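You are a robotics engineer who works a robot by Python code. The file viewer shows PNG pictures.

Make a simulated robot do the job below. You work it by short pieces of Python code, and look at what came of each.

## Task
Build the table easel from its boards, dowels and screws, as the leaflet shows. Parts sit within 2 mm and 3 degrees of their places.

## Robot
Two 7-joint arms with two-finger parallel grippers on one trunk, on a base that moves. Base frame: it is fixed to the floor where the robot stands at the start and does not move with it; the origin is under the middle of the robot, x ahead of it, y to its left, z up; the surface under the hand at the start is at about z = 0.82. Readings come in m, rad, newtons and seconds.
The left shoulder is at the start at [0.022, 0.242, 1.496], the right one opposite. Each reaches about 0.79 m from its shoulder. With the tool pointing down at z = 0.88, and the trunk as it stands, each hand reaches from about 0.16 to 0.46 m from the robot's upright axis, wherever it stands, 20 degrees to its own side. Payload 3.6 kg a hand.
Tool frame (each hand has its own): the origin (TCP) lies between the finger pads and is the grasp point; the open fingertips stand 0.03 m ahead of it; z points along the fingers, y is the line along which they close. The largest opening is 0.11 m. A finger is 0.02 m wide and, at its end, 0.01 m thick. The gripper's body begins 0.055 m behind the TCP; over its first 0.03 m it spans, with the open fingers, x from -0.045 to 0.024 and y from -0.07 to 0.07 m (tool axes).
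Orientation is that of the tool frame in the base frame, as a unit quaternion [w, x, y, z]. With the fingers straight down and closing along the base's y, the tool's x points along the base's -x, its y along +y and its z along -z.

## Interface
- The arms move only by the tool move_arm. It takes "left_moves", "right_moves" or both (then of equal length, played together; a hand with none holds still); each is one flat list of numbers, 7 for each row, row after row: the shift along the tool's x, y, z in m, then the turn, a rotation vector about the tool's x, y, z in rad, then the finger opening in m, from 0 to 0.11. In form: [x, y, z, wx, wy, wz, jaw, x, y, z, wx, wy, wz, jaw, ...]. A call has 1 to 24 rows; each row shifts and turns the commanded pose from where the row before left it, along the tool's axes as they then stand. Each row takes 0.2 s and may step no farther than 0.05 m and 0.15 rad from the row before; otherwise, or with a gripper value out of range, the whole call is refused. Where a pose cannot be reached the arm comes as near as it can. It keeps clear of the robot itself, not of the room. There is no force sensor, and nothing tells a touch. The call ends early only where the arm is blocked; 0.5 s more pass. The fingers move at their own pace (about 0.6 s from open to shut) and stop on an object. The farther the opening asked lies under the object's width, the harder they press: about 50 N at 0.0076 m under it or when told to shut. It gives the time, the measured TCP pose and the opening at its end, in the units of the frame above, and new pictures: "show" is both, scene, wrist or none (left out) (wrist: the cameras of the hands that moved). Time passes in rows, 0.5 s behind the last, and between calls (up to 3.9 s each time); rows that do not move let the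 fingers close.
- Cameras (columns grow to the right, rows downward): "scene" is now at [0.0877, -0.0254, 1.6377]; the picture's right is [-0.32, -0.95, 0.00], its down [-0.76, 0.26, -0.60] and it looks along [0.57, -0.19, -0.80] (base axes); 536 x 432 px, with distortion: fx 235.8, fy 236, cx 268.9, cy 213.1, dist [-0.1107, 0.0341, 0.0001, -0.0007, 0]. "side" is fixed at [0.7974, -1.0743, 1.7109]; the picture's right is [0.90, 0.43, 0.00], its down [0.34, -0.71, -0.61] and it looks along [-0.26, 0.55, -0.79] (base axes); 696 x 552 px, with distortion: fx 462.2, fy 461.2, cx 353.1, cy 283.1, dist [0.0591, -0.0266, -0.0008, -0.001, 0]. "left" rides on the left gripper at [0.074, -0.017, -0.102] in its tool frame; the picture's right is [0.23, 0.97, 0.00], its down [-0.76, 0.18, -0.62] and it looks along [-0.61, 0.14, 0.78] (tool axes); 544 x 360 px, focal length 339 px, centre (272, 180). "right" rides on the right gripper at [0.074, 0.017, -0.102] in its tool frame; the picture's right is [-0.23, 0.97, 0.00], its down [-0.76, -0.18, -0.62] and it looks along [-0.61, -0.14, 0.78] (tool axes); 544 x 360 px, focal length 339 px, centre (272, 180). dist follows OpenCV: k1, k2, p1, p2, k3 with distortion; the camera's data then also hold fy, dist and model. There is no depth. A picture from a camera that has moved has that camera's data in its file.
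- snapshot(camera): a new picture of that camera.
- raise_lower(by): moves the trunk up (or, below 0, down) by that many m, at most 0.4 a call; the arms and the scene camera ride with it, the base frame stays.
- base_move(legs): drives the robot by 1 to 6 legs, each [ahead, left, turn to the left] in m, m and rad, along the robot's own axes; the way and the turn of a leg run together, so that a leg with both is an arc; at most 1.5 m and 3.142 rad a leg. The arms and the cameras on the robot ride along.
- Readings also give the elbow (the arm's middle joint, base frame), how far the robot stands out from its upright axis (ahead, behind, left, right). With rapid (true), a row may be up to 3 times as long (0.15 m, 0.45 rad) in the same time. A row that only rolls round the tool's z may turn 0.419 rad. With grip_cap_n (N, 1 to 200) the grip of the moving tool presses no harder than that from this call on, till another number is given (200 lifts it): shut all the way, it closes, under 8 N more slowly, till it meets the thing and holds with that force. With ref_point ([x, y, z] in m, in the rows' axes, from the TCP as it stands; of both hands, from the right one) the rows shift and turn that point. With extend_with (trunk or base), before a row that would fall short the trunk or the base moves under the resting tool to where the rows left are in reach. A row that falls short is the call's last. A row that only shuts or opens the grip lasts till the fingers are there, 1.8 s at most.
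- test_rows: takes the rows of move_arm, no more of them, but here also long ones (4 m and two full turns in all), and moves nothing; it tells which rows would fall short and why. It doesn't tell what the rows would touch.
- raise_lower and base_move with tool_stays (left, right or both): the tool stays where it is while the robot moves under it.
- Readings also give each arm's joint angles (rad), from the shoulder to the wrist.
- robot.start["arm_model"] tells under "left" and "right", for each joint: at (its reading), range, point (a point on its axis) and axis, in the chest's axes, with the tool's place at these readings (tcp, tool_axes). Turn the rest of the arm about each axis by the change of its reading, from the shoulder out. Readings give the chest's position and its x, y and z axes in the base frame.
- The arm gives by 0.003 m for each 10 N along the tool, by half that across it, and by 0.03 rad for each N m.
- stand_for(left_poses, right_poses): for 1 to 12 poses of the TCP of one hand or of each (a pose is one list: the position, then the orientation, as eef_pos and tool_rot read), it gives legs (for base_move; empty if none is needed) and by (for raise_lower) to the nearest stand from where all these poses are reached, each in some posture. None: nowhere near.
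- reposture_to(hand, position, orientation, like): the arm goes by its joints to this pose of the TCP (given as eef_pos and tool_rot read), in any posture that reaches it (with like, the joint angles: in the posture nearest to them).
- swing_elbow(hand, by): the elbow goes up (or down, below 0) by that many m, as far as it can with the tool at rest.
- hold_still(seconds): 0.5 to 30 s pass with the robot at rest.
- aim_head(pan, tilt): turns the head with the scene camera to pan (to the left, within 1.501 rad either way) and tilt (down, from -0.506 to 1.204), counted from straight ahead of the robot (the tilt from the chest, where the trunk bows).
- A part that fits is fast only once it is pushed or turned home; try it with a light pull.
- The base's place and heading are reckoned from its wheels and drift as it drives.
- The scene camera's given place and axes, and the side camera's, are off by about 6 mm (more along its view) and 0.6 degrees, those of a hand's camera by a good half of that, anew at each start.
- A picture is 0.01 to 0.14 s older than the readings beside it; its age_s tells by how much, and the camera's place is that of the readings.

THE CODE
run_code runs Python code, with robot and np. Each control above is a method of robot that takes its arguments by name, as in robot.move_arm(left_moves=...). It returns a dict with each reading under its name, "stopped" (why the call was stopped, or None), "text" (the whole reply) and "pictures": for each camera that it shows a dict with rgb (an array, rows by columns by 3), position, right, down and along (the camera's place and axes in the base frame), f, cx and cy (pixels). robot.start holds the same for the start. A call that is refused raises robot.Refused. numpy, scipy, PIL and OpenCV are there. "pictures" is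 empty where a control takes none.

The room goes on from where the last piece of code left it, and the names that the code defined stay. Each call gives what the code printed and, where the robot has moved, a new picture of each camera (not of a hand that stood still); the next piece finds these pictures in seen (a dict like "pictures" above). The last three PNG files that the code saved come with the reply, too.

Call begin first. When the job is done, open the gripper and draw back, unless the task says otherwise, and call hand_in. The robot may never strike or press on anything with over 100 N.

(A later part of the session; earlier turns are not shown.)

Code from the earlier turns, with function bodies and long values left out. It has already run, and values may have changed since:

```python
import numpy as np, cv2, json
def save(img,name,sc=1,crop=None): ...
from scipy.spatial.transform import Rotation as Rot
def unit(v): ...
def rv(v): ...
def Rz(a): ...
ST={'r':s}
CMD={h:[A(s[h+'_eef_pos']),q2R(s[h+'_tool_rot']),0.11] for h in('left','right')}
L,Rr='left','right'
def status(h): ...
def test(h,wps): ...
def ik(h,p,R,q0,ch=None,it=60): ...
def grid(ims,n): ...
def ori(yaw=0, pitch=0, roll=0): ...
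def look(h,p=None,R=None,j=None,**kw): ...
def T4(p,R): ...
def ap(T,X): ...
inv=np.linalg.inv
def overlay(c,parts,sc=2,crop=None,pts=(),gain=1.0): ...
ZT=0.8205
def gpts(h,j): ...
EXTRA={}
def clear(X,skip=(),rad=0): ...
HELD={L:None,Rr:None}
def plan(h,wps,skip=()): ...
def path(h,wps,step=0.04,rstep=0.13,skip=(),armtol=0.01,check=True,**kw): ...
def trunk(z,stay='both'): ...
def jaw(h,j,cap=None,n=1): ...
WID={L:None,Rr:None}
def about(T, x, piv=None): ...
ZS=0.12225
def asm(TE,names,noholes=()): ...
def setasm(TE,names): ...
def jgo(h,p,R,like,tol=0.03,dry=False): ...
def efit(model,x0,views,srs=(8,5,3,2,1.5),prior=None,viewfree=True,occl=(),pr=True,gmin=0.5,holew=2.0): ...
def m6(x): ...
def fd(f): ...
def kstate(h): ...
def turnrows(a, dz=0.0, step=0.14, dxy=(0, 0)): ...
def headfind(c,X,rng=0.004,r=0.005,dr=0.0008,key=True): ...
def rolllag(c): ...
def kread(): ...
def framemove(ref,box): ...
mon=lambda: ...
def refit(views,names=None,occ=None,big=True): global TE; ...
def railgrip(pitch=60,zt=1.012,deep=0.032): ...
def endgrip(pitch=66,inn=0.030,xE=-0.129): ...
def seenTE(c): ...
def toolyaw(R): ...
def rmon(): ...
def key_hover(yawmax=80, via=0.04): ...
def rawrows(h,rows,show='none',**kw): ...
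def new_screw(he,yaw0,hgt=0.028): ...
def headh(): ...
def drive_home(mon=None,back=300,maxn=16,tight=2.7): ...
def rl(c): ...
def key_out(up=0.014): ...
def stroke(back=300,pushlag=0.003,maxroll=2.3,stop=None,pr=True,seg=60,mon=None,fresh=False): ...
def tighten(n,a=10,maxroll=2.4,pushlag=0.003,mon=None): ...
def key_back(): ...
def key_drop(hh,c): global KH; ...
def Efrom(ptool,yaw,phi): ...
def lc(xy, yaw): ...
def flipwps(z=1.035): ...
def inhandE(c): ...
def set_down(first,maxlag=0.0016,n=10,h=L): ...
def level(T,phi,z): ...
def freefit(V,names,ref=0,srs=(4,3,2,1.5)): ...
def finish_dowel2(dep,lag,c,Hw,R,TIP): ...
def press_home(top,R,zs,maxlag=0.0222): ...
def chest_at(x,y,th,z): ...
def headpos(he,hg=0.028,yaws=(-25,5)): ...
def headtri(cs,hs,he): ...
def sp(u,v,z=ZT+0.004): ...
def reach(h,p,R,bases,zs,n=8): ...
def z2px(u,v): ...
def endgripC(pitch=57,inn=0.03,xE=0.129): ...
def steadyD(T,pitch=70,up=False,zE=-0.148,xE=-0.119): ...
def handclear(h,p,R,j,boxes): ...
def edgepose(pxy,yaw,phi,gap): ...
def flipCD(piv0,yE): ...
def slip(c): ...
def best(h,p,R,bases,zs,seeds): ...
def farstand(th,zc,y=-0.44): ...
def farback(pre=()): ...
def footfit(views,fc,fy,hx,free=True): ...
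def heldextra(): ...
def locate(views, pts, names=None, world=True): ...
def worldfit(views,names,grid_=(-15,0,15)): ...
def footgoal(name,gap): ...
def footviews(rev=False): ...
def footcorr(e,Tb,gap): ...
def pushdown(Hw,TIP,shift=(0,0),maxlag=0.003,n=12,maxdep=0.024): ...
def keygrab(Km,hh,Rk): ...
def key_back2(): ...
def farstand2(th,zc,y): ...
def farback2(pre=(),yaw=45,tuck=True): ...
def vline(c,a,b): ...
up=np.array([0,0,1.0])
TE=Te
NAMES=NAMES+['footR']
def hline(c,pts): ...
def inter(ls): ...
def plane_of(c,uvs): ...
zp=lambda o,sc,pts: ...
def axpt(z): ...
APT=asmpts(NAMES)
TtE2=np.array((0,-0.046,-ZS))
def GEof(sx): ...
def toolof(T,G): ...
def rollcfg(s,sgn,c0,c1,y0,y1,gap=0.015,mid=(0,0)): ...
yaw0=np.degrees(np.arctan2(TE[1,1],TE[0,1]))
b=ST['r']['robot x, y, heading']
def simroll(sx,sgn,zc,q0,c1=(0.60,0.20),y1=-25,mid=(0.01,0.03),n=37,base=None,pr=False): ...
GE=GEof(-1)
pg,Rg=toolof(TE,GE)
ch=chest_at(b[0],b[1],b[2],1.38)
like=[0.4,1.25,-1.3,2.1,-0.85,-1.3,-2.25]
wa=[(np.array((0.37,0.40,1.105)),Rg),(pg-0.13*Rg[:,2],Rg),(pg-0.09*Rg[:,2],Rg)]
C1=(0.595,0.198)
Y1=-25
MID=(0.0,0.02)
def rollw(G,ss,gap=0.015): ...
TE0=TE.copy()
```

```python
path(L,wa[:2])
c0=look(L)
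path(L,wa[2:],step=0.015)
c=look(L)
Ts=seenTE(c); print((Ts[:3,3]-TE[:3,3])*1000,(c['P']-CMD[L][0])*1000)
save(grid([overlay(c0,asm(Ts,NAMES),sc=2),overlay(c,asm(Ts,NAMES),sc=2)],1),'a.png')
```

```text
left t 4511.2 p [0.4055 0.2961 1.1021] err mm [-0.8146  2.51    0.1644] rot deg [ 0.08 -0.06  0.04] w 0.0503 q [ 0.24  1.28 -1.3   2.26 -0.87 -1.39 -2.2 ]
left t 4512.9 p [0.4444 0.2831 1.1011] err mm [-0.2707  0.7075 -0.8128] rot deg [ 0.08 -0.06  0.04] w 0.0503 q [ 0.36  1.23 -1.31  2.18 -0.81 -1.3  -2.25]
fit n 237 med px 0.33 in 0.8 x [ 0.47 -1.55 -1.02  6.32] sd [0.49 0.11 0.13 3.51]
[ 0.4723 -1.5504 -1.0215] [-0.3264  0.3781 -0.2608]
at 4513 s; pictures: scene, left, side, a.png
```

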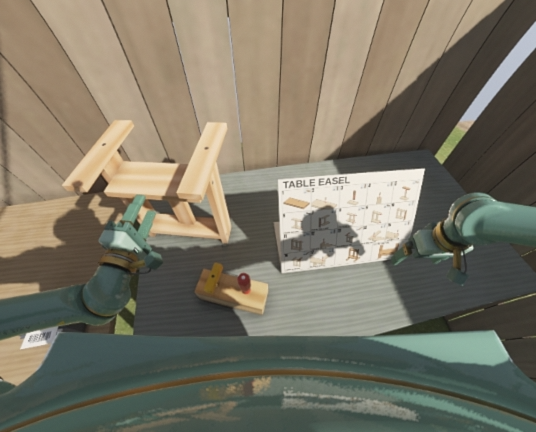

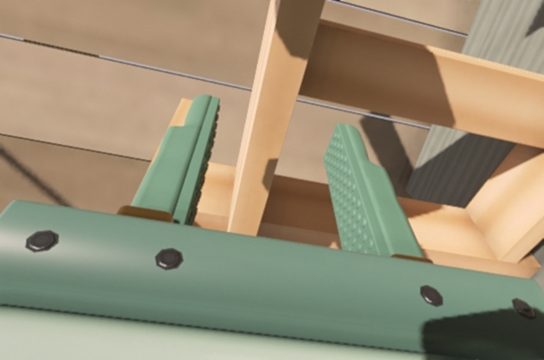

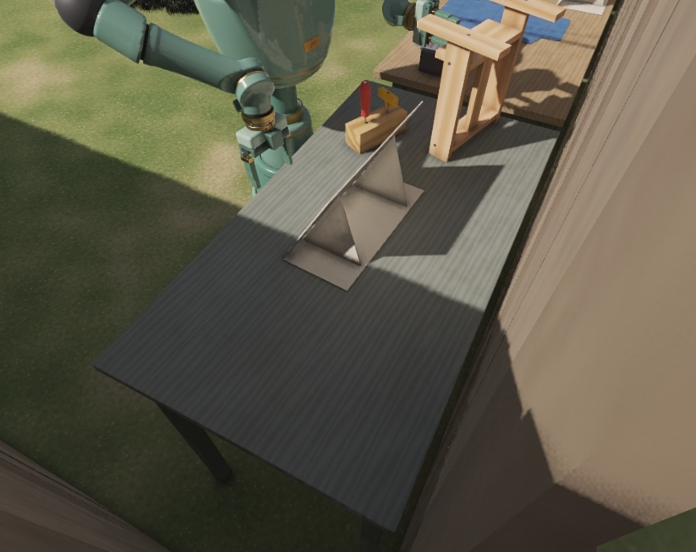

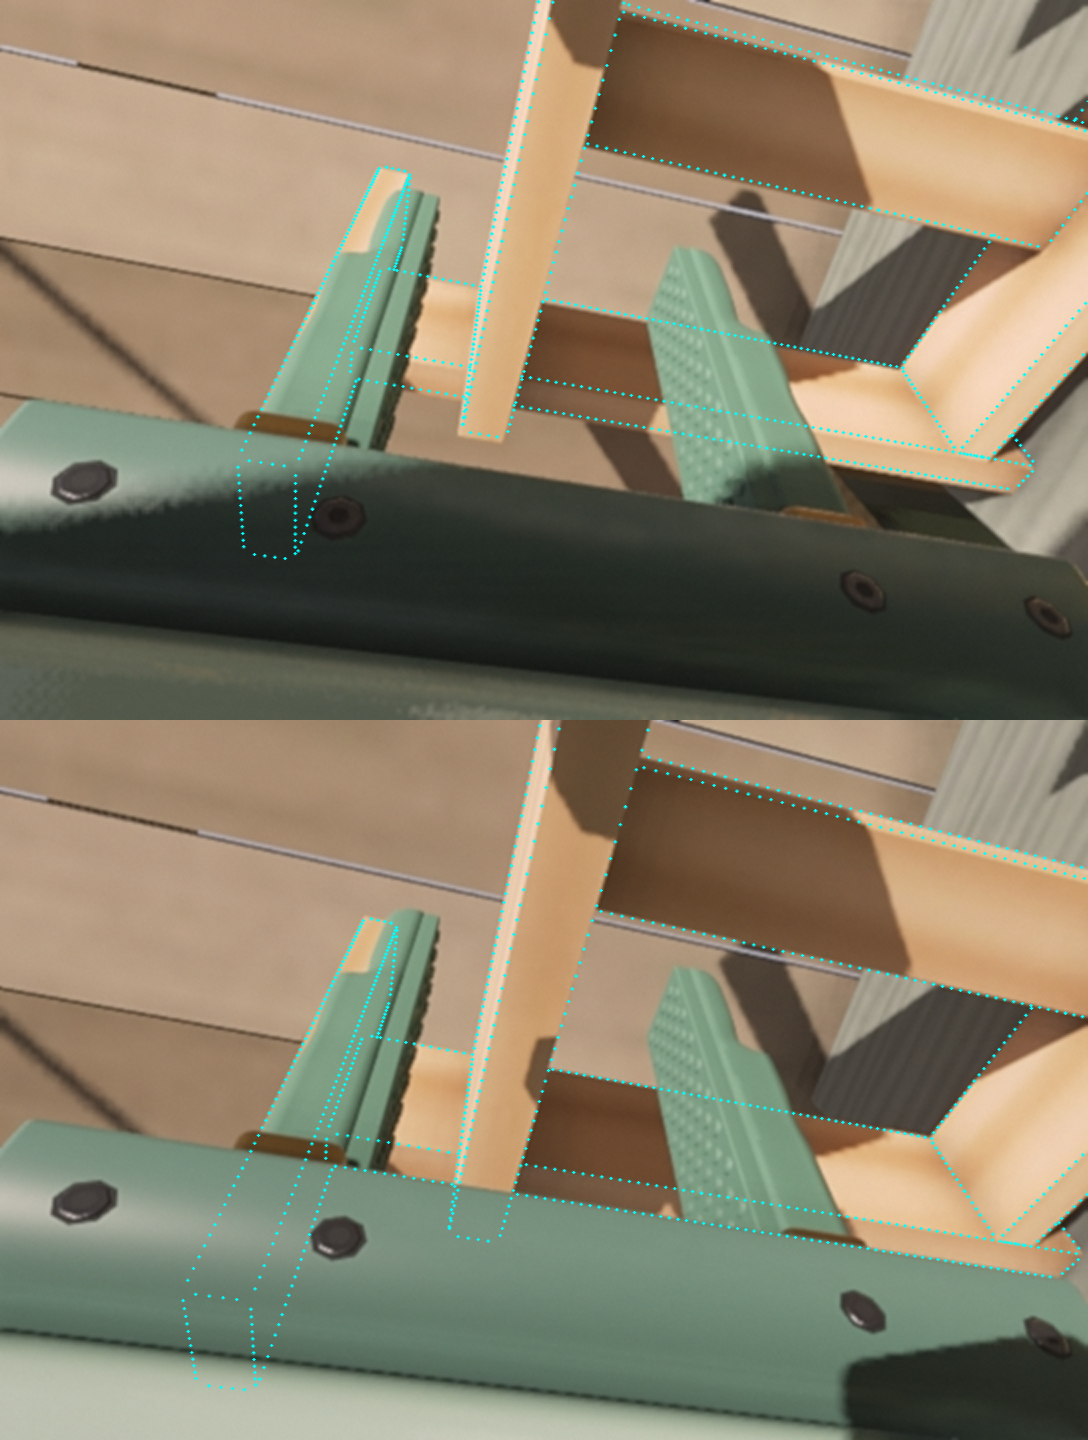

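```python
TE0=level(Ts,180,Ts[2,3]); yaw0=np.degrees(np.arctan2(TE0[1,1],TE0[0,1])); print(yaw0)
pg,Rg=toolof(TE0,GE)
path(L,[(pg-0.03*Rg[:,2],Rg)],step=0.015,skip=('ledge',))
path(L,[(pg,Rg)],step=0.008,skip=('ledge',))
c=look(L); print((c['P']-pg)*1000)
jaw(L,0.028)
jaw(L,0.0,cap=200); WID[L]=ST['r']['left_width']; print(WID[L])
c=look(L); status(L)
TE=TE0.copy()
Ts=seenTE(c); print((Ts[:3,3]-TE0[:3,3])*1000)
GE=inv(T4(c['P'],c['R']))@Ts; print(GE)
EXTRA.clear(); HELD[L]=ap(GE,APT)
p,R=CMD[L][:2]
path(L,[(p+0.018*up,R)],step=0.005,skip=('table',))
c=look(L); Tn=slip(c)
save(overlay(c,asm(T4(c['P'],c['R'])@GE,NAMES),sc=2),'a.png')
```

```text
-15.845577757406616
left t 4514.8 p [0.5025 0.2641 1.1021] err mm [-0.0035  0.6106  1.2861] rot deg [ 0.04 -0.07  0.07] w 0.0503 q [ 0.48  1.11 -1.26  2.04 -0.74 -1.17 -2.34]
left t 4516.0 p [0.5305 0.2554 1.1004] err mm [-0.8452  0.0713 -0.4139] rot deg [ 0.04 -0.07  0.07] w 0.0503 q [ 0.54  1.05 -1.25  1.96 -0.72 -1.1  -2.38]
[-0.7027  0.0679 -0.136 ]
0.0178
left t 4518.2 p [0.5304 0.2553 1.1   ] err mm [-0.9609 -0.0101 -0.8139] rot deg [-0.02  0.18  0.19] w 0.0178 q [ 0.55  1.06 -1.25  1.96 -0.71 -1.09 -2.38]
fit n 116 med px 0.23 in 0.9 x [-0.98  0.25 -0.58 -0.41] sd [0.29 0.17 0.08 2.8 ]
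[-0.9842  0.2502 -0.5836]
[[-1.      0.0041 -0.0011 -0.0002]
 [-0.0011 -0.003   1.      0.1225]
 [ 0.0041  1.      0.003   0.0457]
 [ 0.      0.      0.      1.    ]]
left t 4520.4 p [0.5319 0.2563 1.1198] err mm [0.5255 0.9493 0.9861] rot deg [0.09 0.15 0.07] w 0.0178 q [ 0.56  1.09 -1.24  2.02 -0.65 -1.09 -2.43]
fit n 132 med px 0.22 in 0.85 x [ 0.77  1.76  0.06 -6.21 -5.36 -8.58] sd [0.34 0.3  0.08 1.77 1.07 3.69]
Traceback (most recent call last):
  File "code410", line 15, in <module>
    c=look(L); Tn=slip(c)
                  ~~~~^^^
  File "code280", line 13, in slip
    print('slip mm',np.round(ap(G,TtE[:3,3])*1e3-ap(GE,TtE[:3,3])*1e3,1),'deg (E axes)',np.round(np.degrees(Rot.from_matrix(D[:3,:3]).as_rotvec()),2),'low',round((ap(Tn,APT)[:,2].min()-ZT)*1e3,1),'w',ST['r']['left_width'])
                                  ~~~^^^^^^
IndexError: too many indices for array: array is 1-dimensional, but 2 were indexed
at 4521 s; pictures: scene, left, side
```

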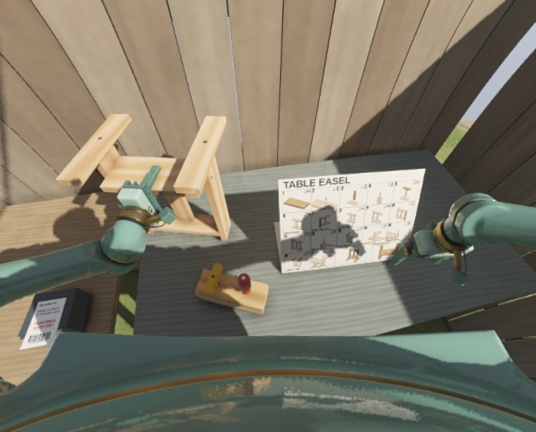

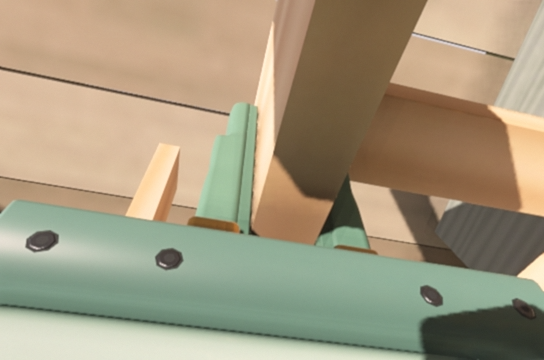

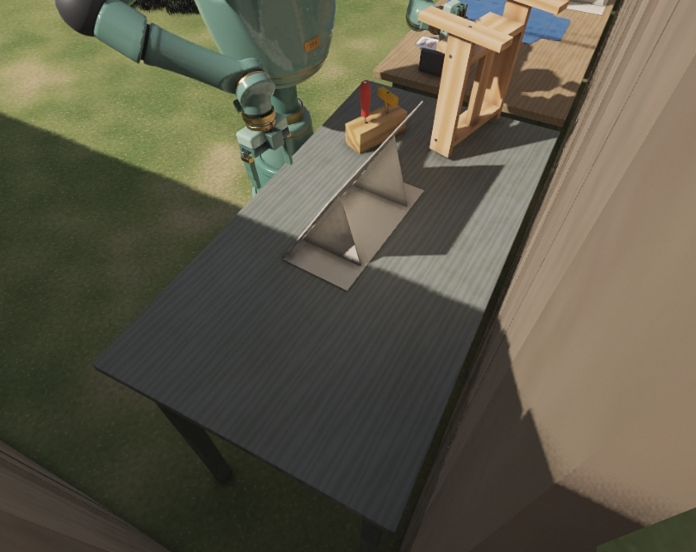

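```python
TtE=inv(GEof(-1))
Tn=slip(c)
def rollto(s0,s1,gap=0.016):
    n=max(2,int(round(abs(s1-s0)*180/4)))
    ws=rollw(GE,np.linspace(s0,s1,n+1)[1:],gap=gap)
    path(L,ws,step=0.02,rstep=0.075,skip=('table',),quiet=True)
    status(L)
    c=look(L); Tn=slip(c)
    save(overlay(c,asm(T4(c['P'],c['R'])@GE,NAMES),sc=1),'a.png')
    return c
c=rollto(0,0.125)
c=rollto(0.125,0.25)
```

```text
fit n 132 med px 0.22 in 0.85 x [ 0.77  1.76  0.06 -6.21 -5.36 -8.58] sd [0.34 0.3  0.08 1.77 1.07 3.69]
slip mm [-1.9 -0.1  0.3] deg (E axes) [-0.39 -0.26  0.49] low 17.2 w 0.0178
left t 4522.8 p [0.5449 0.2879 1.1501] err mm [-0.1668 -0.9576  0.3472] rot deg [0.32 0.11 0.01] w 0.0178 q [ 0.54  1.22 -1.13  2.05 -0.69 -0.91 -2.03]
fit n 151 med px 0.25 in 0.74 x [ 0.47  0.62 -0.41 -1.29 -5.45 -1.83] sd [0.36 0.25 0.15 1.99 1.25 3.07]
slip mm [-0.8  0.1  0.3] deg (E axes) [-0.26  0.03  0.22] low 15.7 w 0.0178
left t 4525.1 p [0.5615 0.3238 1.1332] err mm [-0.9555  0.2524 -1.1308] rot deg [ 0.98 -0.02  0.19] w 0.0178 q [ 0.46  1.25 -1.04  1.91 -0.96 -0.74 -1.43]
fit n 111 med px 0.27 in 0.71 x [ 1.03  1.18 -1.5  -2.99 -9.2  -1.13] sd [0.31 0.27 0.23 2.28 2.3  2.3 ]
slip mm [-2.1  0.   0.6] deg (E axes) [-0.35  0.03  0.44] low 13.5 w 0.0178
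at 4526 s; pictures: scene, left, side, a.png
```

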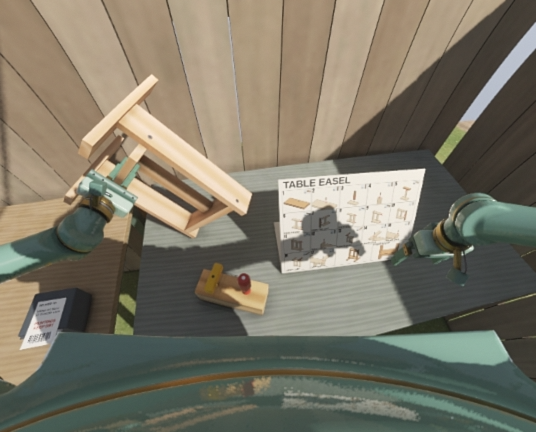

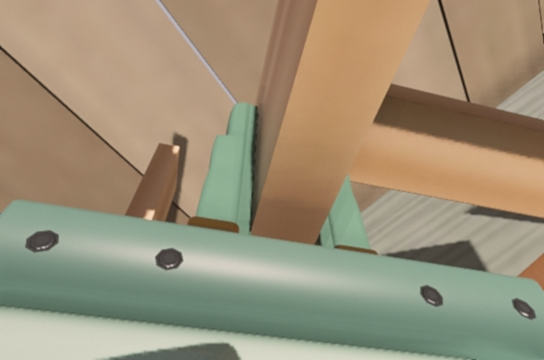

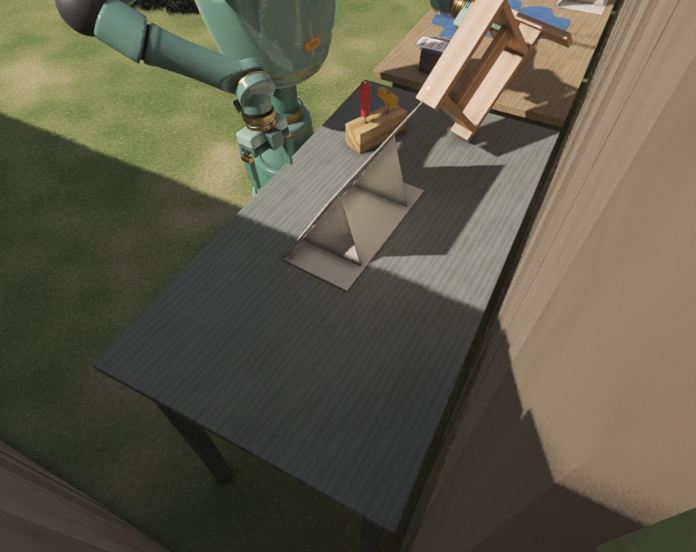

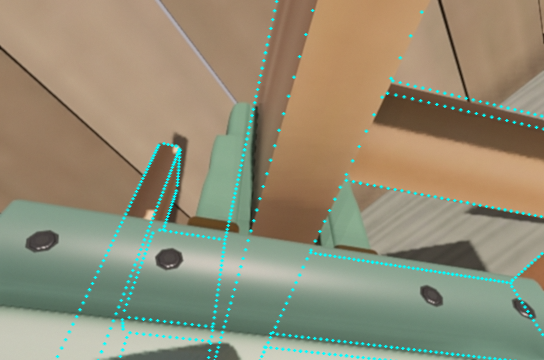

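```python
c=rollto(0.25,0.375,gap=0.019)
c=rollto(0.375,0.5,gap=0.019)
```

```text
left t 4527.5 p [0.579  0.3456 1.0754] err mm [ 0.0412  0.1317 -1.1668] rot deg [0.74 0.29 0.29] w 0.0179 q [ 0.41  1.14 -1.03  1.63 -1.4  -0.67 -0.66]
fit n 108 med px 0.23 in 0.75 x [  0.89   0.54  -2.08   2.   -10.17   3.69] sd [0.26 0.23 0.31 2.56 2.94 1.85]
slip mm [-2.3  0.   0.6] deg (E axes) [-0.39  0.34  0.36] low 13.0 w 0.0179
left t 4529.7 p [0.5873 0.3522 0.9957] err mm [ 0.2776  0.9218 -0.0115] rot deg [1.13 0.24 0.19] w 0.0182 q [ 0.45  0.95 -1.13  1.26 -1.69 -0.79  0.07]
fit n 107 med px 0.12 in 0.88 x [-0.11  0.01  0.02 34.5   1.58  1.63] sd [0.25 0.2  0.18 2.07 2.18 1.09]
slip mm [ 0.   0.  -0.1] deg (E axes) [-0.1   1.76 -0.91] low 18.1 w 0.0182
at 4530 s; pictures: scene, left, side, a.png
```

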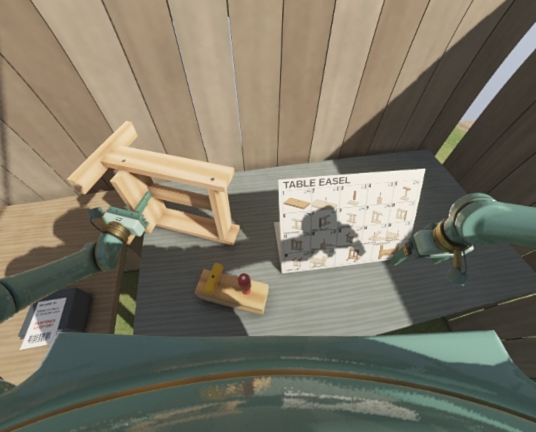

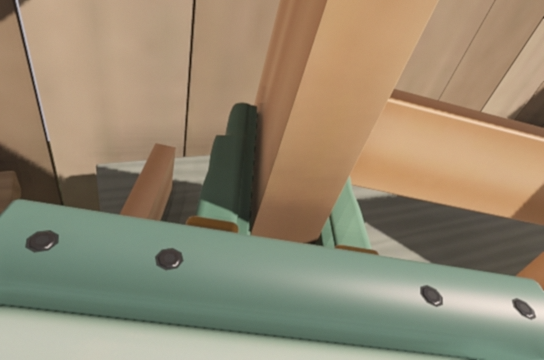

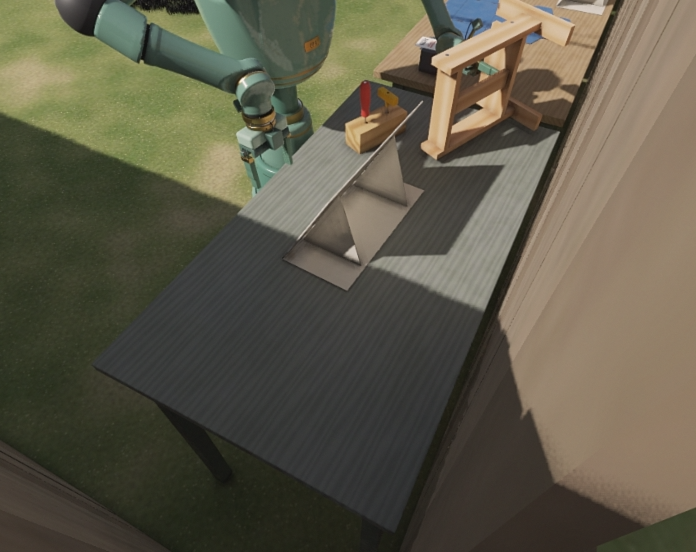

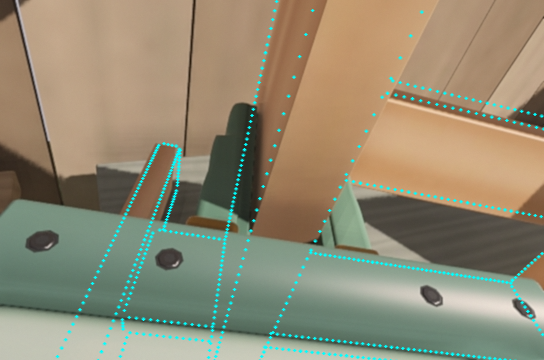

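```python
c=rollto(0.5,0.75,gap=0.019)
```

```text
left t 4532.9 p [0.5776 0.303  1.0056] err mm [0.6219 0.6537 0.0879] rot deg [ 0.13  0.24 -0.38] w 0.0189 q [ 0.44  0.93 -1.13  1.41 -1.53 -0.76  0.62]
fit n 41 med px 0.62 in 0.49 x [-0.31 -1.51  0.16 17.22  2.26  2.07] sd [0.52 0.35 0.38 3.99 2.28 3.86]
slip mm [-1.   1.2  0.4] deg (E axes) [-0.46  0.84 -0.29] low 16.6 w 0.0189
at 4534 s; pictures: scene, left, side, a.png
```

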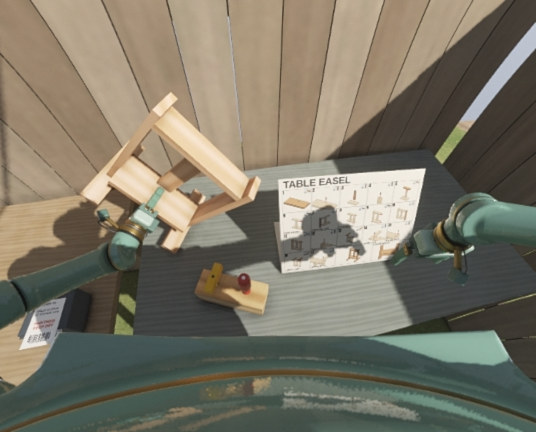

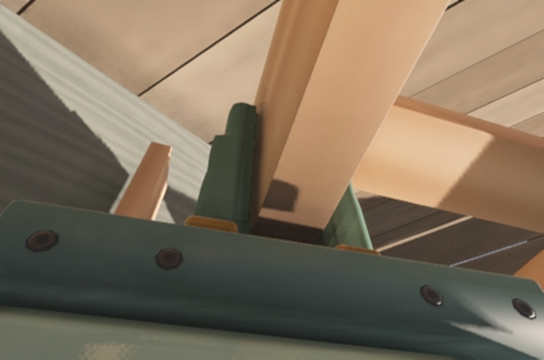

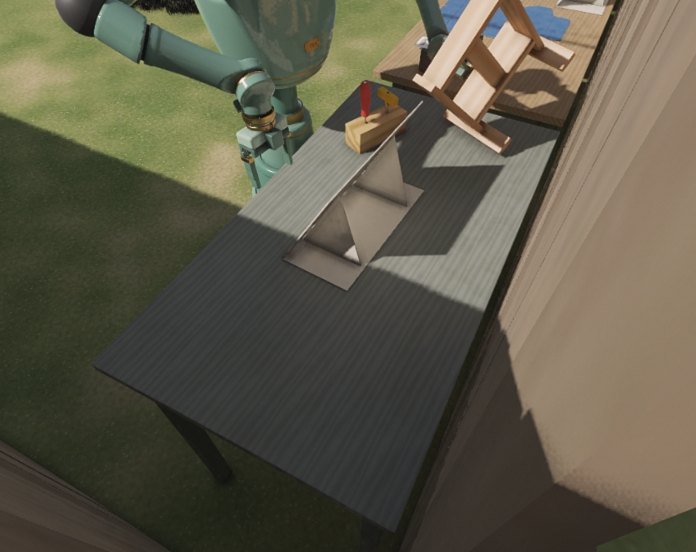

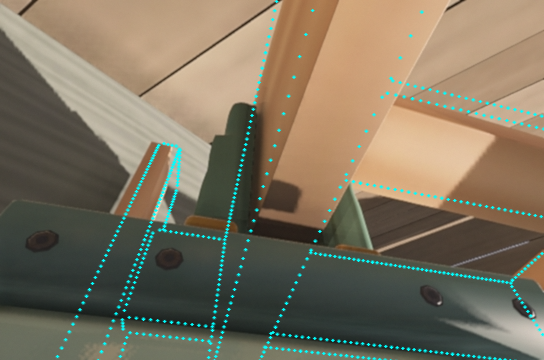

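```python
def fitheld(c,angs=(0,2,4,6,8),pr=True):
    Tt=T4(c['P'],c['R']); best_=None
    piv=np.array((0,-0.046,-ZS))
    for a in angs:
      for az in (0,-2):
        Rr_=rv(np.radians((0,a,az)))
        Dm=T4(piv-Rr_@piv,Rr_)
        T0=Tt@GE@Dm
        m=lambda x:asm(about(T0,x,c['P']),NAMES)
        try: out=efit(m,np.zeros(6),[c],srs=(8,5,3,2),prior=(1,1,1,30,30,30),viewfree=False,pr=False)
        except Exception as ex: print(ex); continue
        x=out if isinstance(out,np.ndarray) else out[0]
        Tn=about(T0,x,c['P']); D=inv(Tt@GE)@Tn
        print(a,az,np.round(np.degrees(Rot.from_matrix(D[:3,:3]).as_rotvec()),2),np.round((ap(D,piv)-piv)*1e3,1),{k:np.round(v,2) for k,v in efit.__dict__.items() if np.isscalar(v)},'low',round((ap(Tn,APT)[:,2].min()-ZT)*1e3,1))
        sc_=getattr(efit,'nin',None)
        if best_ is None: best_=[]
        best_.append(Tn)
    return best_
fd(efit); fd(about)
c=look(L); status(L)
B=fitheld(c)
```

```text
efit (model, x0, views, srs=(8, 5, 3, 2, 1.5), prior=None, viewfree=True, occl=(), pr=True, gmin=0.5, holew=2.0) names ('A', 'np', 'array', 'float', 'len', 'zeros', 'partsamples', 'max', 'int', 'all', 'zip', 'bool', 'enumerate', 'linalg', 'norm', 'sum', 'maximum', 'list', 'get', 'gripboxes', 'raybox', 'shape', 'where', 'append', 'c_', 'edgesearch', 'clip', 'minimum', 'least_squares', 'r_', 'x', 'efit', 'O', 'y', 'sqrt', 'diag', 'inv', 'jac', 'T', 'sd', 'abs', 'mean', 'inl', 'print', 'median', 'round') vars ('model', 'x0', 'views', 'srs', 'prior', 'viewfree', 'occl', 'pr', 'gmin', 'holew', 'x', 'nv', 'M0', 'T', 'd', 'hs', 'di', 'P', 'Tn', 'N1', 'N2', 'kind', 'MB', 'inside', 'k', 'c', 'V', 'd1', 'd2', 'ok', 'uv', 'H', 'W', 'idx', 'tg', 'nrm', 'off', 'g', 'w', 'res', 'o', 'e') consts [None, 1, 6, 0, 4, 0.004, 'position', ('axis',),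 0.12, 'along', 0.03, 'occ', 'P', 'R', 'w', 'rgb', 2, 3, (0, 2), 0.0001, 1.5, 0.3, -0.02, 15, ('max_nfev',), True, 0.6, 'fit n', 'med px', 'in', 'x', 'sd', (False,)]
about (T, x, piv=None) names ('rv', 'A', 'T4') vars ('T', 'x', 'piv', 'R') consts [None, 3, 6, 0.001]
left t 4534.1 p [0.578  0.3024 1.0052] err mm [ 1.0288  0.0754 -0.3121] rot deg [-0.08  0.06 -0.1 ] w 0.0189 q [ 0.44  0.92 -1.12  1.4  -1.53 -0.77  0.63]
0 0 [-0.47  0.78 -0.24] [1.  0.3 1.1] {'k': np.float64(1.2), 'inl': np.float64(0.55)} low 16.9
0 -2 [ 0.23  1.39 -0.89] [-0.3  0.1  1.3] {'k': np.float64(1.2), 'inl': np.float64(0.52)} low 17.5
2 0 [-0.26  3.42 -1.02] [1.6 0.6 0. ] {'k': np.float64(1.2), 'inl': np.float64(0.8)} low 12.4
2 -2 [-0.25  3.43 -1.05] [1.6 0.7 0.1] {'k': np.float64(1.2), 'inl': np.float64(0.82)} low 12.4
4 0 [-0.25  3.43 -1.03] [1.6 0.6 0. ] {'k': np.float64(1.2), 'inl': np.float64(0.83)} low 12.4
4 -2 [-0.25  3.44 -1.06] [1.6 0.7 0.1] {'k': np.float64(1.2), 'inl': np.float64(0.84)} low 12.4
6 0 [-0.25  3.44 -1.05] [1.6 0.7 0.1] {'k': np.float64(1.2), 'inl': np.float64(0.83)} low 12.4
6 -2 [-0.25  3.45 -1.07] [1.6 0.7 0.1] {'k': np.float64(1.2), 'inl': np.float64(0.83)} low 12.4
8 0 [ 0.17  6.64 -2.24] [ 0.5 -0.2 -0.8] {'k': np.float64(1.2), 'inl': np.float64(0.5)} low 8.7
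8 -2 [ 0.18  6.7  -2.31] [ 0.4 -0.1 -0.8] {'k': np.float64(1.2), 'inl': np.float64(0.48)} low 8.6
at 4534 s; pictures: scene, side
```

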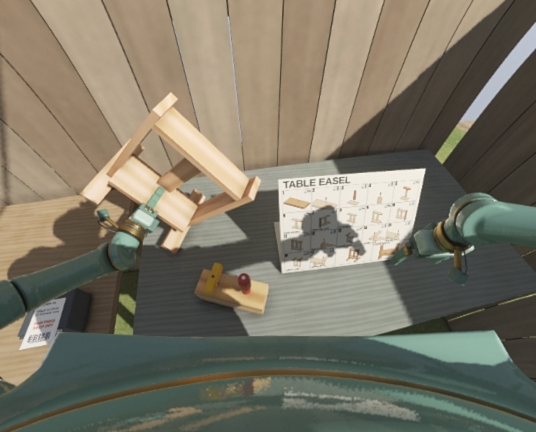

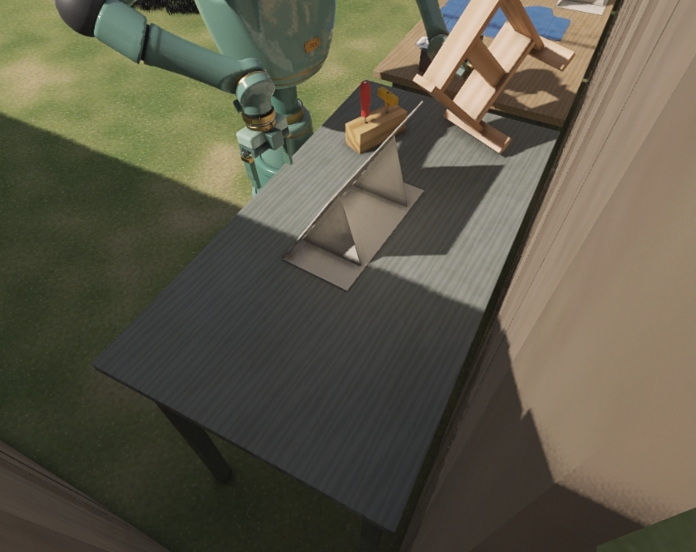

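```python
def fitheld1(c,angs=(0,2,4)):
    Tt=T4(c['P'],c['R']); piv=np.array((0,-0.046,-ZS)); res=[]
    for a in angs:
        Rr_=rv(np.radians((0,a,-0.8))); T0=Tt@GE@T4(piv-Rr_@piv,Rr_)
        out=efit(lambda x:asm(about(T0,x,c['P']),NAMES),np.zeros(6),[c],srs=(8,5,3,2),prior=(1,1,1,30,30,30),viewfree=False,pr=False)
        x=out if isinstance(out,np.ndarray) else out[0]
        res.append((efit.inl,about(T0,x,c['P'])))
    inl,Tn=max(res,key=lambda r:r[0]); D=inv(Tt@GE)@Tn
    print('inl %.2f'%inl,'turn',np.round(np.degrees(Rot.from_matrix(D[:3,:3]).as_rotvec()),2),'shift',np.round((ap(D,piv)-piv)*1e3,1),'low',round((ap(Tn,APT)[:,2].min()-ZT)*1e3,1),'w',ST['r']['left_width'])
    save(overlay(c,asm(Tn,NAMES),sc=1),'a.png')
    return Tn
ws=rollw(GE,np.linspace(0.75,1,12)[1:],gap=0.026)
path(L,ws[:6],step=0.02,rstep=0.075,skip=('table',))
c=look(L); Tn=fitheld1(c)
path(L,ws[6:],step=0.02,rstep=0.075,skip=('table',))
c=look(L); Tn=fitheld1(c); print(Tn)
```

```text
left t 4535.8 p [0.5623 0.2553 0.9741] err mm [-1.2629  0.6526 -0.6019] rot deg [-0.24  0.31 -0.04] w 0.018 q [ 0.4   0.79 -1.12  1.35 -1.52 -0.8   0.96]
inl 0.79 turn [-0.63  0.1  -0.7 ] shift [ 3.2  0.8 -0.1] low 21.6 w 0.018
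left t 4537.9 p [0.5542 0.2174 0.9245] err mm [ 0.1835  0.0078 -0.5651] rot deg [-0.31  0.45 -0.1 ] w 0.018 q [ 0.41  0.61 -1.16  1.13 -1.6  -0.88  1.42]
inl 0.83 turn [-0.38 -0.13  0.22] shift [4.  1.5 0. ] low 22.0 w 0.018
[[-0.4211  0.9069  0.0157  0.5969]
 [-0.9068 -0.4213  0.0137  0.1958]
 [ 0.019  -0.0085  0.9998  1.0475]
 [ 0.      0.      0.      1.    ]]
at 4538 s; pictures: scene, left, side, a.png
```

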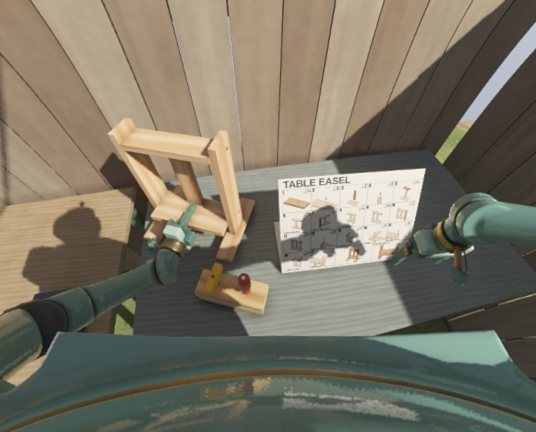

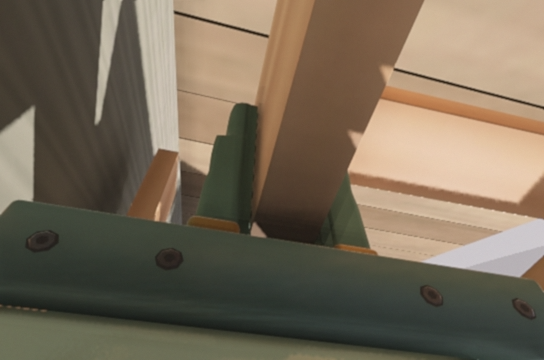

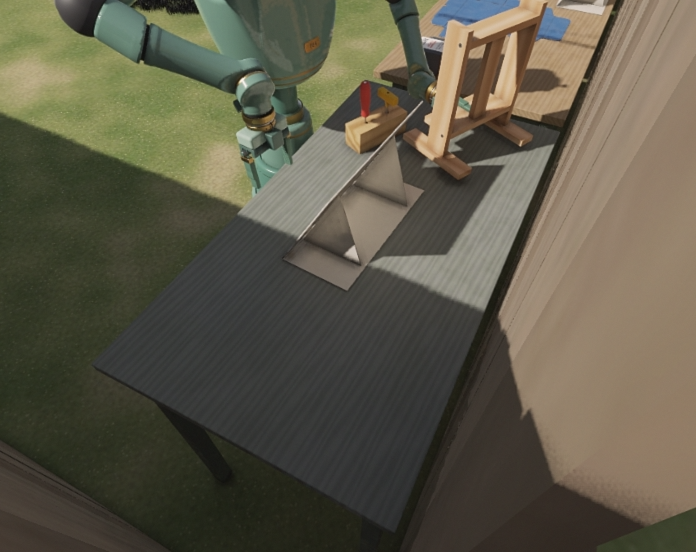

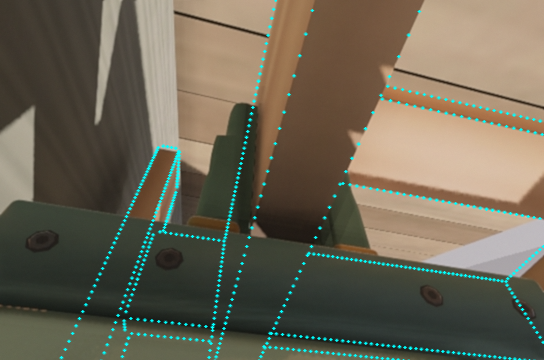

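```python
Tg=level(Tn,0,ZT+0.2012+0.020)
Dw=Tg@inv(Tn)
Mc=Dw@T4(CMD[L][0],CMD[L][1])
path(L,[(Mc[:3,3].copy(),Mc[:3,:3].copy())],step=0.005,rstep=0.01,skip=('table',))
p,R=CMD[L][:2]
path(L,[(p-0.012*up,R)],step=0.004,skip=('table',))
c=look(L); Tn=fitheld1(c,angs=(0,)); print(Tn)
P=ap(Tn,APT); print('ymax',P[:,1].max(), {k:round(v,3) for k,v in clear(P).items() if v<0.08})
print('hand',{k:round(v,3) for k,v in clear(c['P']+gpts(L,0.018)@c['R'].T).items() if v<0.08})
sd=robot.snapshot(camera='side')['pictures']['side']; save(sd['rgb'],'b.png',4,crop=(330,0,570,190))
```

```text
left t 4539.6 p [0.5552 0.2198 0.9195] err mm [-0.7091  0.7873  0.6312] rot deg [-0.64  0.3  -0.15] w 0.018 q [ 0.42  0.58 -1.17  1.07 -1.64 -0.92  1.47]
left t 4540.8 p [0.5569 0.2194 0.9069] err mm [0.9486 0.3975 0.0312] rot deg [-0.39  0.34 -0.26] w 0.018 q [ 0.43  0.55 -1.19  0.98 -1.66 -0.94  1.52]
inl 0.76 turn [-0.6  -0.2  -0.27] shift [ 3.5  0.8 -0.1] low 5.4 w 0.018
[[-0.4306  0.9025 -0.0028  0.5961]
 [-0.9024 -0.4306 -0.0128  0.1941]
 [-0.0128 -0.003   0.9999  1.0294]
 [ 0.      0.      0.      1.    ]]
ymax 0.39383015485645634 {'table': 0.005, 'holder': 0.053, 'key': 0.067}
hand {'table': 0.015, 'holder': 0.061}
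at 4541 s; pictures: scene, left, side, a.png, b.png
```

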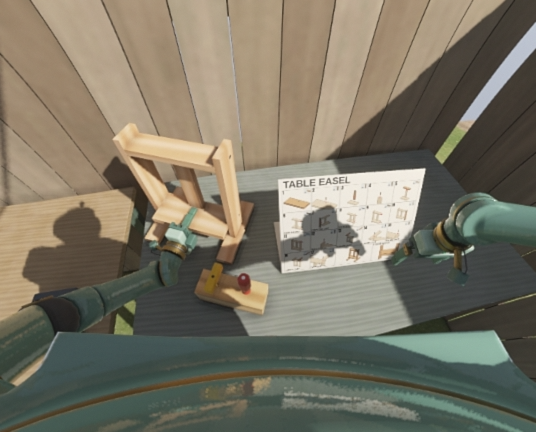

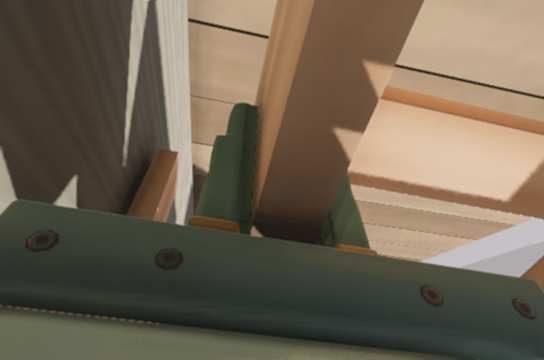

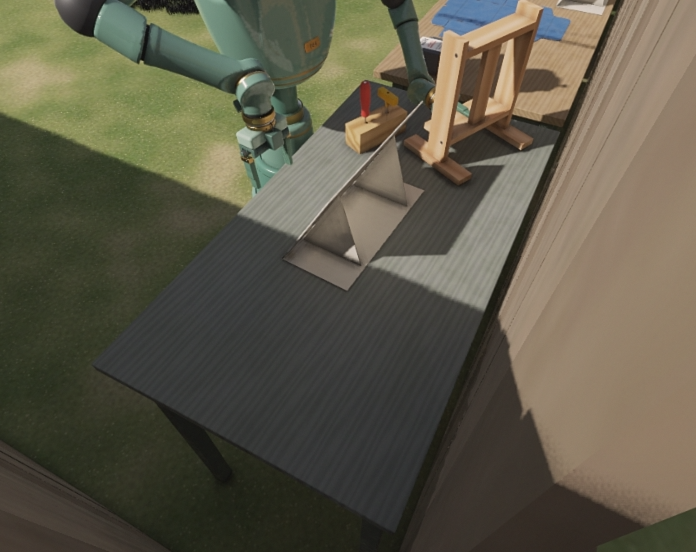

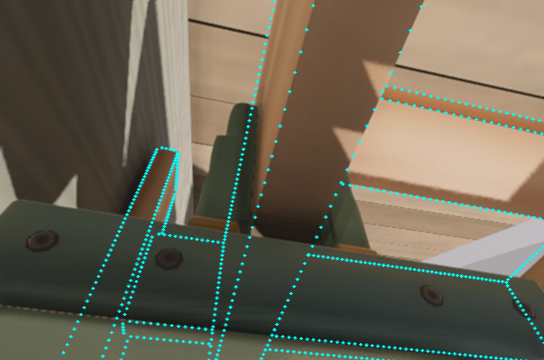

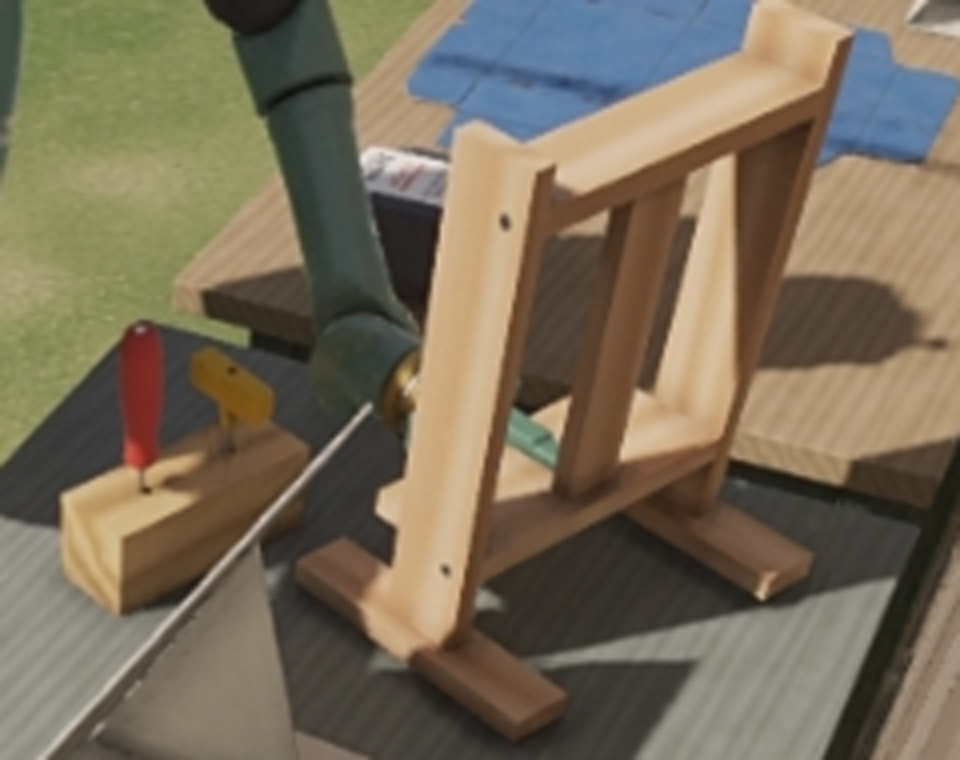

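```python
Tg=level(Tn,0,Tn[2,3]); Dw=Tg@inv(Tn)
w=Rot.from_matrix(Dw[:3,:3]).as_rotvec()*0.6
p,R=CMD[L][:2]
path(L,[(p,rv(w)@R)],skip=('table',))
r=set_down(0.003,maxlag=0.0016,n=8)
c=look(L); status(L); Tn=fitheld1(c,angs=(0,)); print(Tn)
```

```text
left t 4541.9 p [0.5568 0.2186 0.9068] err mm [ 0.91   -0.4078 -0.0688] rot deg [-0.02  0.03 -0.26] w 0.018 q [ 0.43  0.54 -1.19  0.98 -1.66 -0.95  1.53]
(sunk, lag) [(2.9, 0.1), (4.8, -0.3), (5.8, 0.2), (8.2, -0.7), (8.5, 0.5), (8.4, 2.1)]
left t 4546.3 p [0.5555 0.2189 0.8985] err mm [-0.3708 -0.185   2.1312] rot deg [-0.28  0.53 -0.33] w 0.018 q [ 0.44  0.52 -1.2   0.92 -1.68 -0.96  1.58]
inl 0.75 turn [-0.56 -0.4  -0.09] shift [ 3.7  1.1 -0. ] low -1.7 w 0.018
[[-0.4295  0.9031  0.0068  0.5972]
 [-0.9031 -0.4295  0.0014  0.1962]
 [ 0.0042 -0.0056  1.      1.0212]
 [ 0.      0.      0.      1.    ]]
at 4546 s; pictures: scene, left, side, a.png
```

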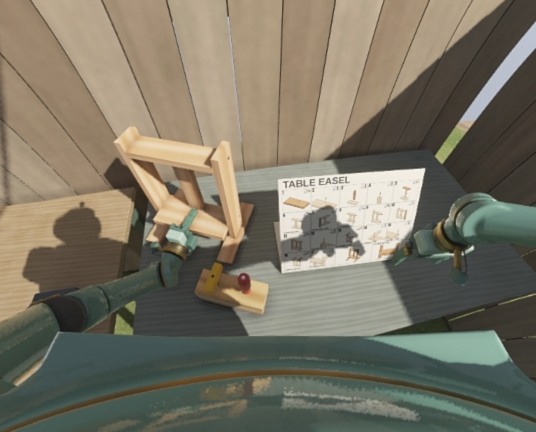

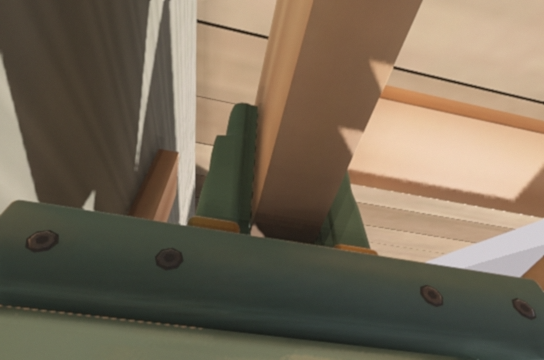

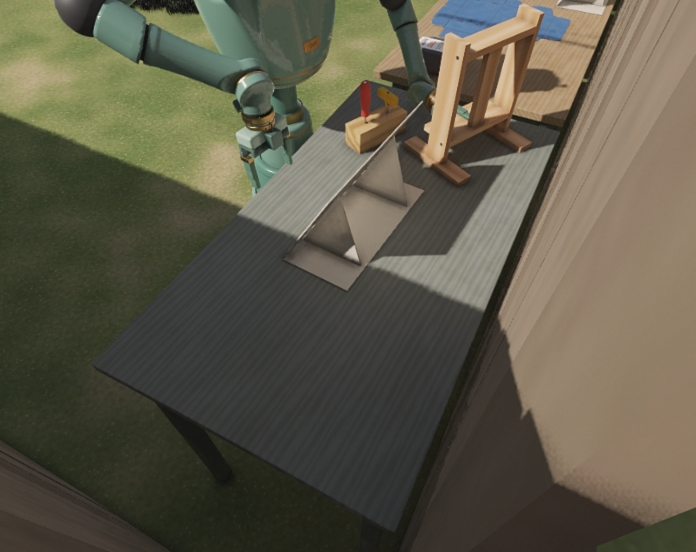

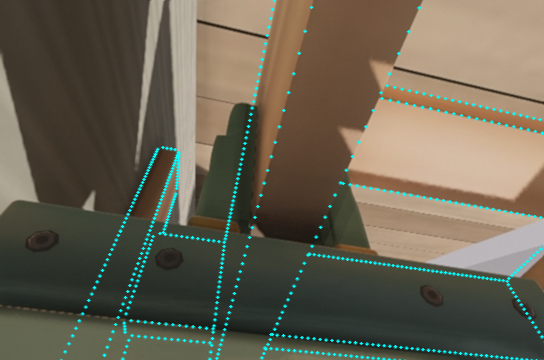

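```python
p,R=CMD[L][:2]
path(L,[(p+0.002*up,R)],check=False,skip=('table',))
jaw(L,0.03); jaw(L,0.048); WID[L]=0; HELD[L]=None
TE=level(Tn,0,ZT+0.2012); setasm(TE,NAMES)
c=look(L); status(L)
p,R=CMD[L][:2]
bk=-R[:,2].copy(); bk[2]=0; bk=unit(bk)
ws=[(p+0.02*bk+0.004*up,R),(p+0.085*bk+0.005*up,R),(p+0.105*bk+0.02*up,R),(p+0.125*bk+0.07*up,R)]
plan(L,ws)
path(L,ws,step=0.015,skip=('ledge',))
c1=look(L)
save(overlay(c1,asm(TE,NAMES),sc=2),'a.png')
```

```text
left t 4546.8 p [0.5553 0.2189 0.8985] err mm [-0.5678 -0.1508  0.1312] rot deg [-0.32  0.6  -0.26] w 0.018 q [ 0.44  0.52 -1.2   0.92 -1.68 -0.96  1.57]
left t 4549.4 p [0.5558 0.219  0.8987] err mm [-0.1394 -0.0223  0.3312] rot deg [ 0.02 -0.04 -0.33] w 0.0479 q [ 0.44  0.51 -1.2   0.9  -1.69 -0.97  1.58]
hand {'table': 0.008, 'ledge': 0.011, 'mast': 0.018} arm {'table': 0.027, 'holder': 0.054} q [ 0.09  0.92 -1.07  1.63 -1.46 -1.03  1.24] True | every row is in reach
left t 4552.5 p [0.4431 0.2722 0.9683] err mm [ 0.277  -0.1291 -0.0688] rot deg [ 0.13  0.1  -0.26] w 0.0479 q [ 0.09  0.92 -1.06  1.64 -1.47 -1.02  1.23]
at 4553 s; pictures: scene, left, side, a.png
```

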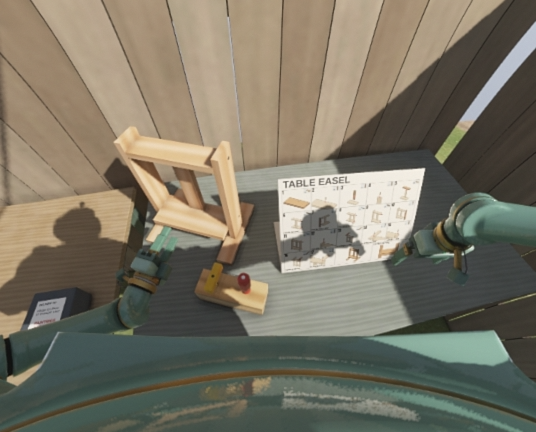

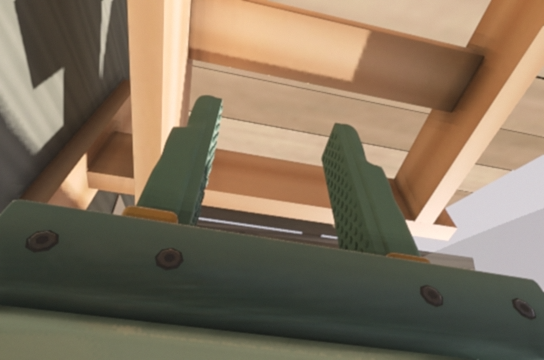

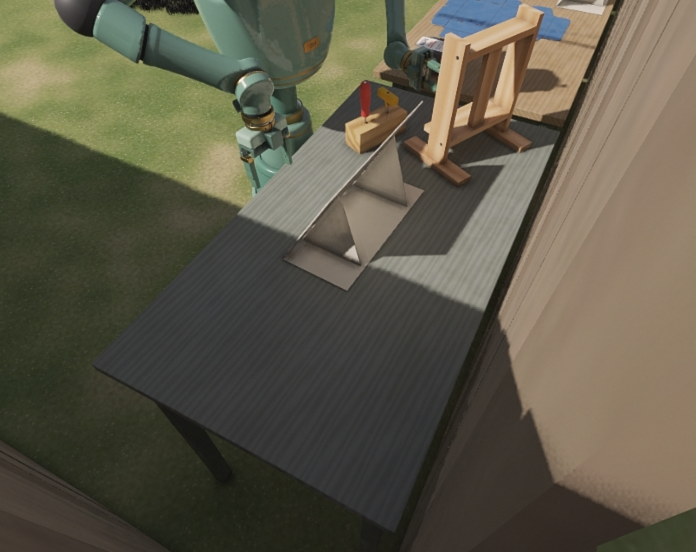

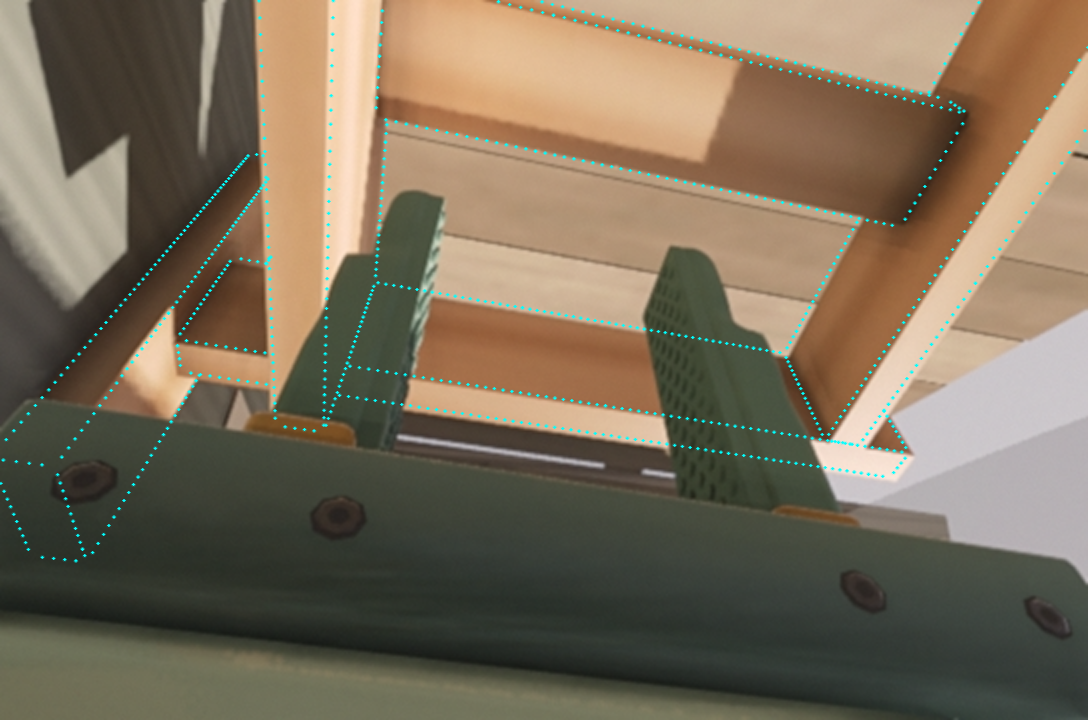

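```python
jaw(L,0.11)
Rf=CMD[L][1].copy()
def vE(X,Y,Z,roll,yawE=0,pitch=0):
    Rr_=TE[:3,:3]@Rz(np.radians(yawE))@rv(np.radians((-pitch,0,0)))@inv(GEof(-1))[:3,:3]@Rz(np.radians(roll))
    return ap(TE,np.array((X,Y,Z))),Rr_
vs=[vE(-0.02,-0.16,-0.02,0,0),vE(-0.02,-0.16,0.0,-45),vE(0,-0.15,-0.03,-90,0,-10),vE(0.0,-0.15,0.06,-90,0,-10),vE(0.0,-0.15,0.07,-135),vE(0.01,-0.15,0.04,-180)]
for i in range(len(vs)): plan(L,vs[:i+1])
```

```text
hand {} arm {} q [ 0.11  1.01 -1.03  1.74 -1.4  -0.95  1.18] True | every row is in reach
hand {} arm {} q [ 0.07  1.04 -0.96  1.82 -1.36 -0.91  1.9 ] True | every row is in reach
hand {} arm {} q [ 0.1   0.84 -0.99  1.56 -1.61 -1.09  2.94] True | every row is in reach
hand {} arm {} q [ 0.05  1.02 -0.89  1.93 -1.39 -0.99  2.66] True | every row is in reach
hand {} arm {} q [-0.23  0.93 -0.46  2.08 -1.22 -0.56  2.98] True | every row is in reach
hand {} arm {} q [-0.38  0.35 -0.02  1.99 -1.16  0.11  2.98] True | every row is in reach
at 4554 s; pictures: scene, left, side
```

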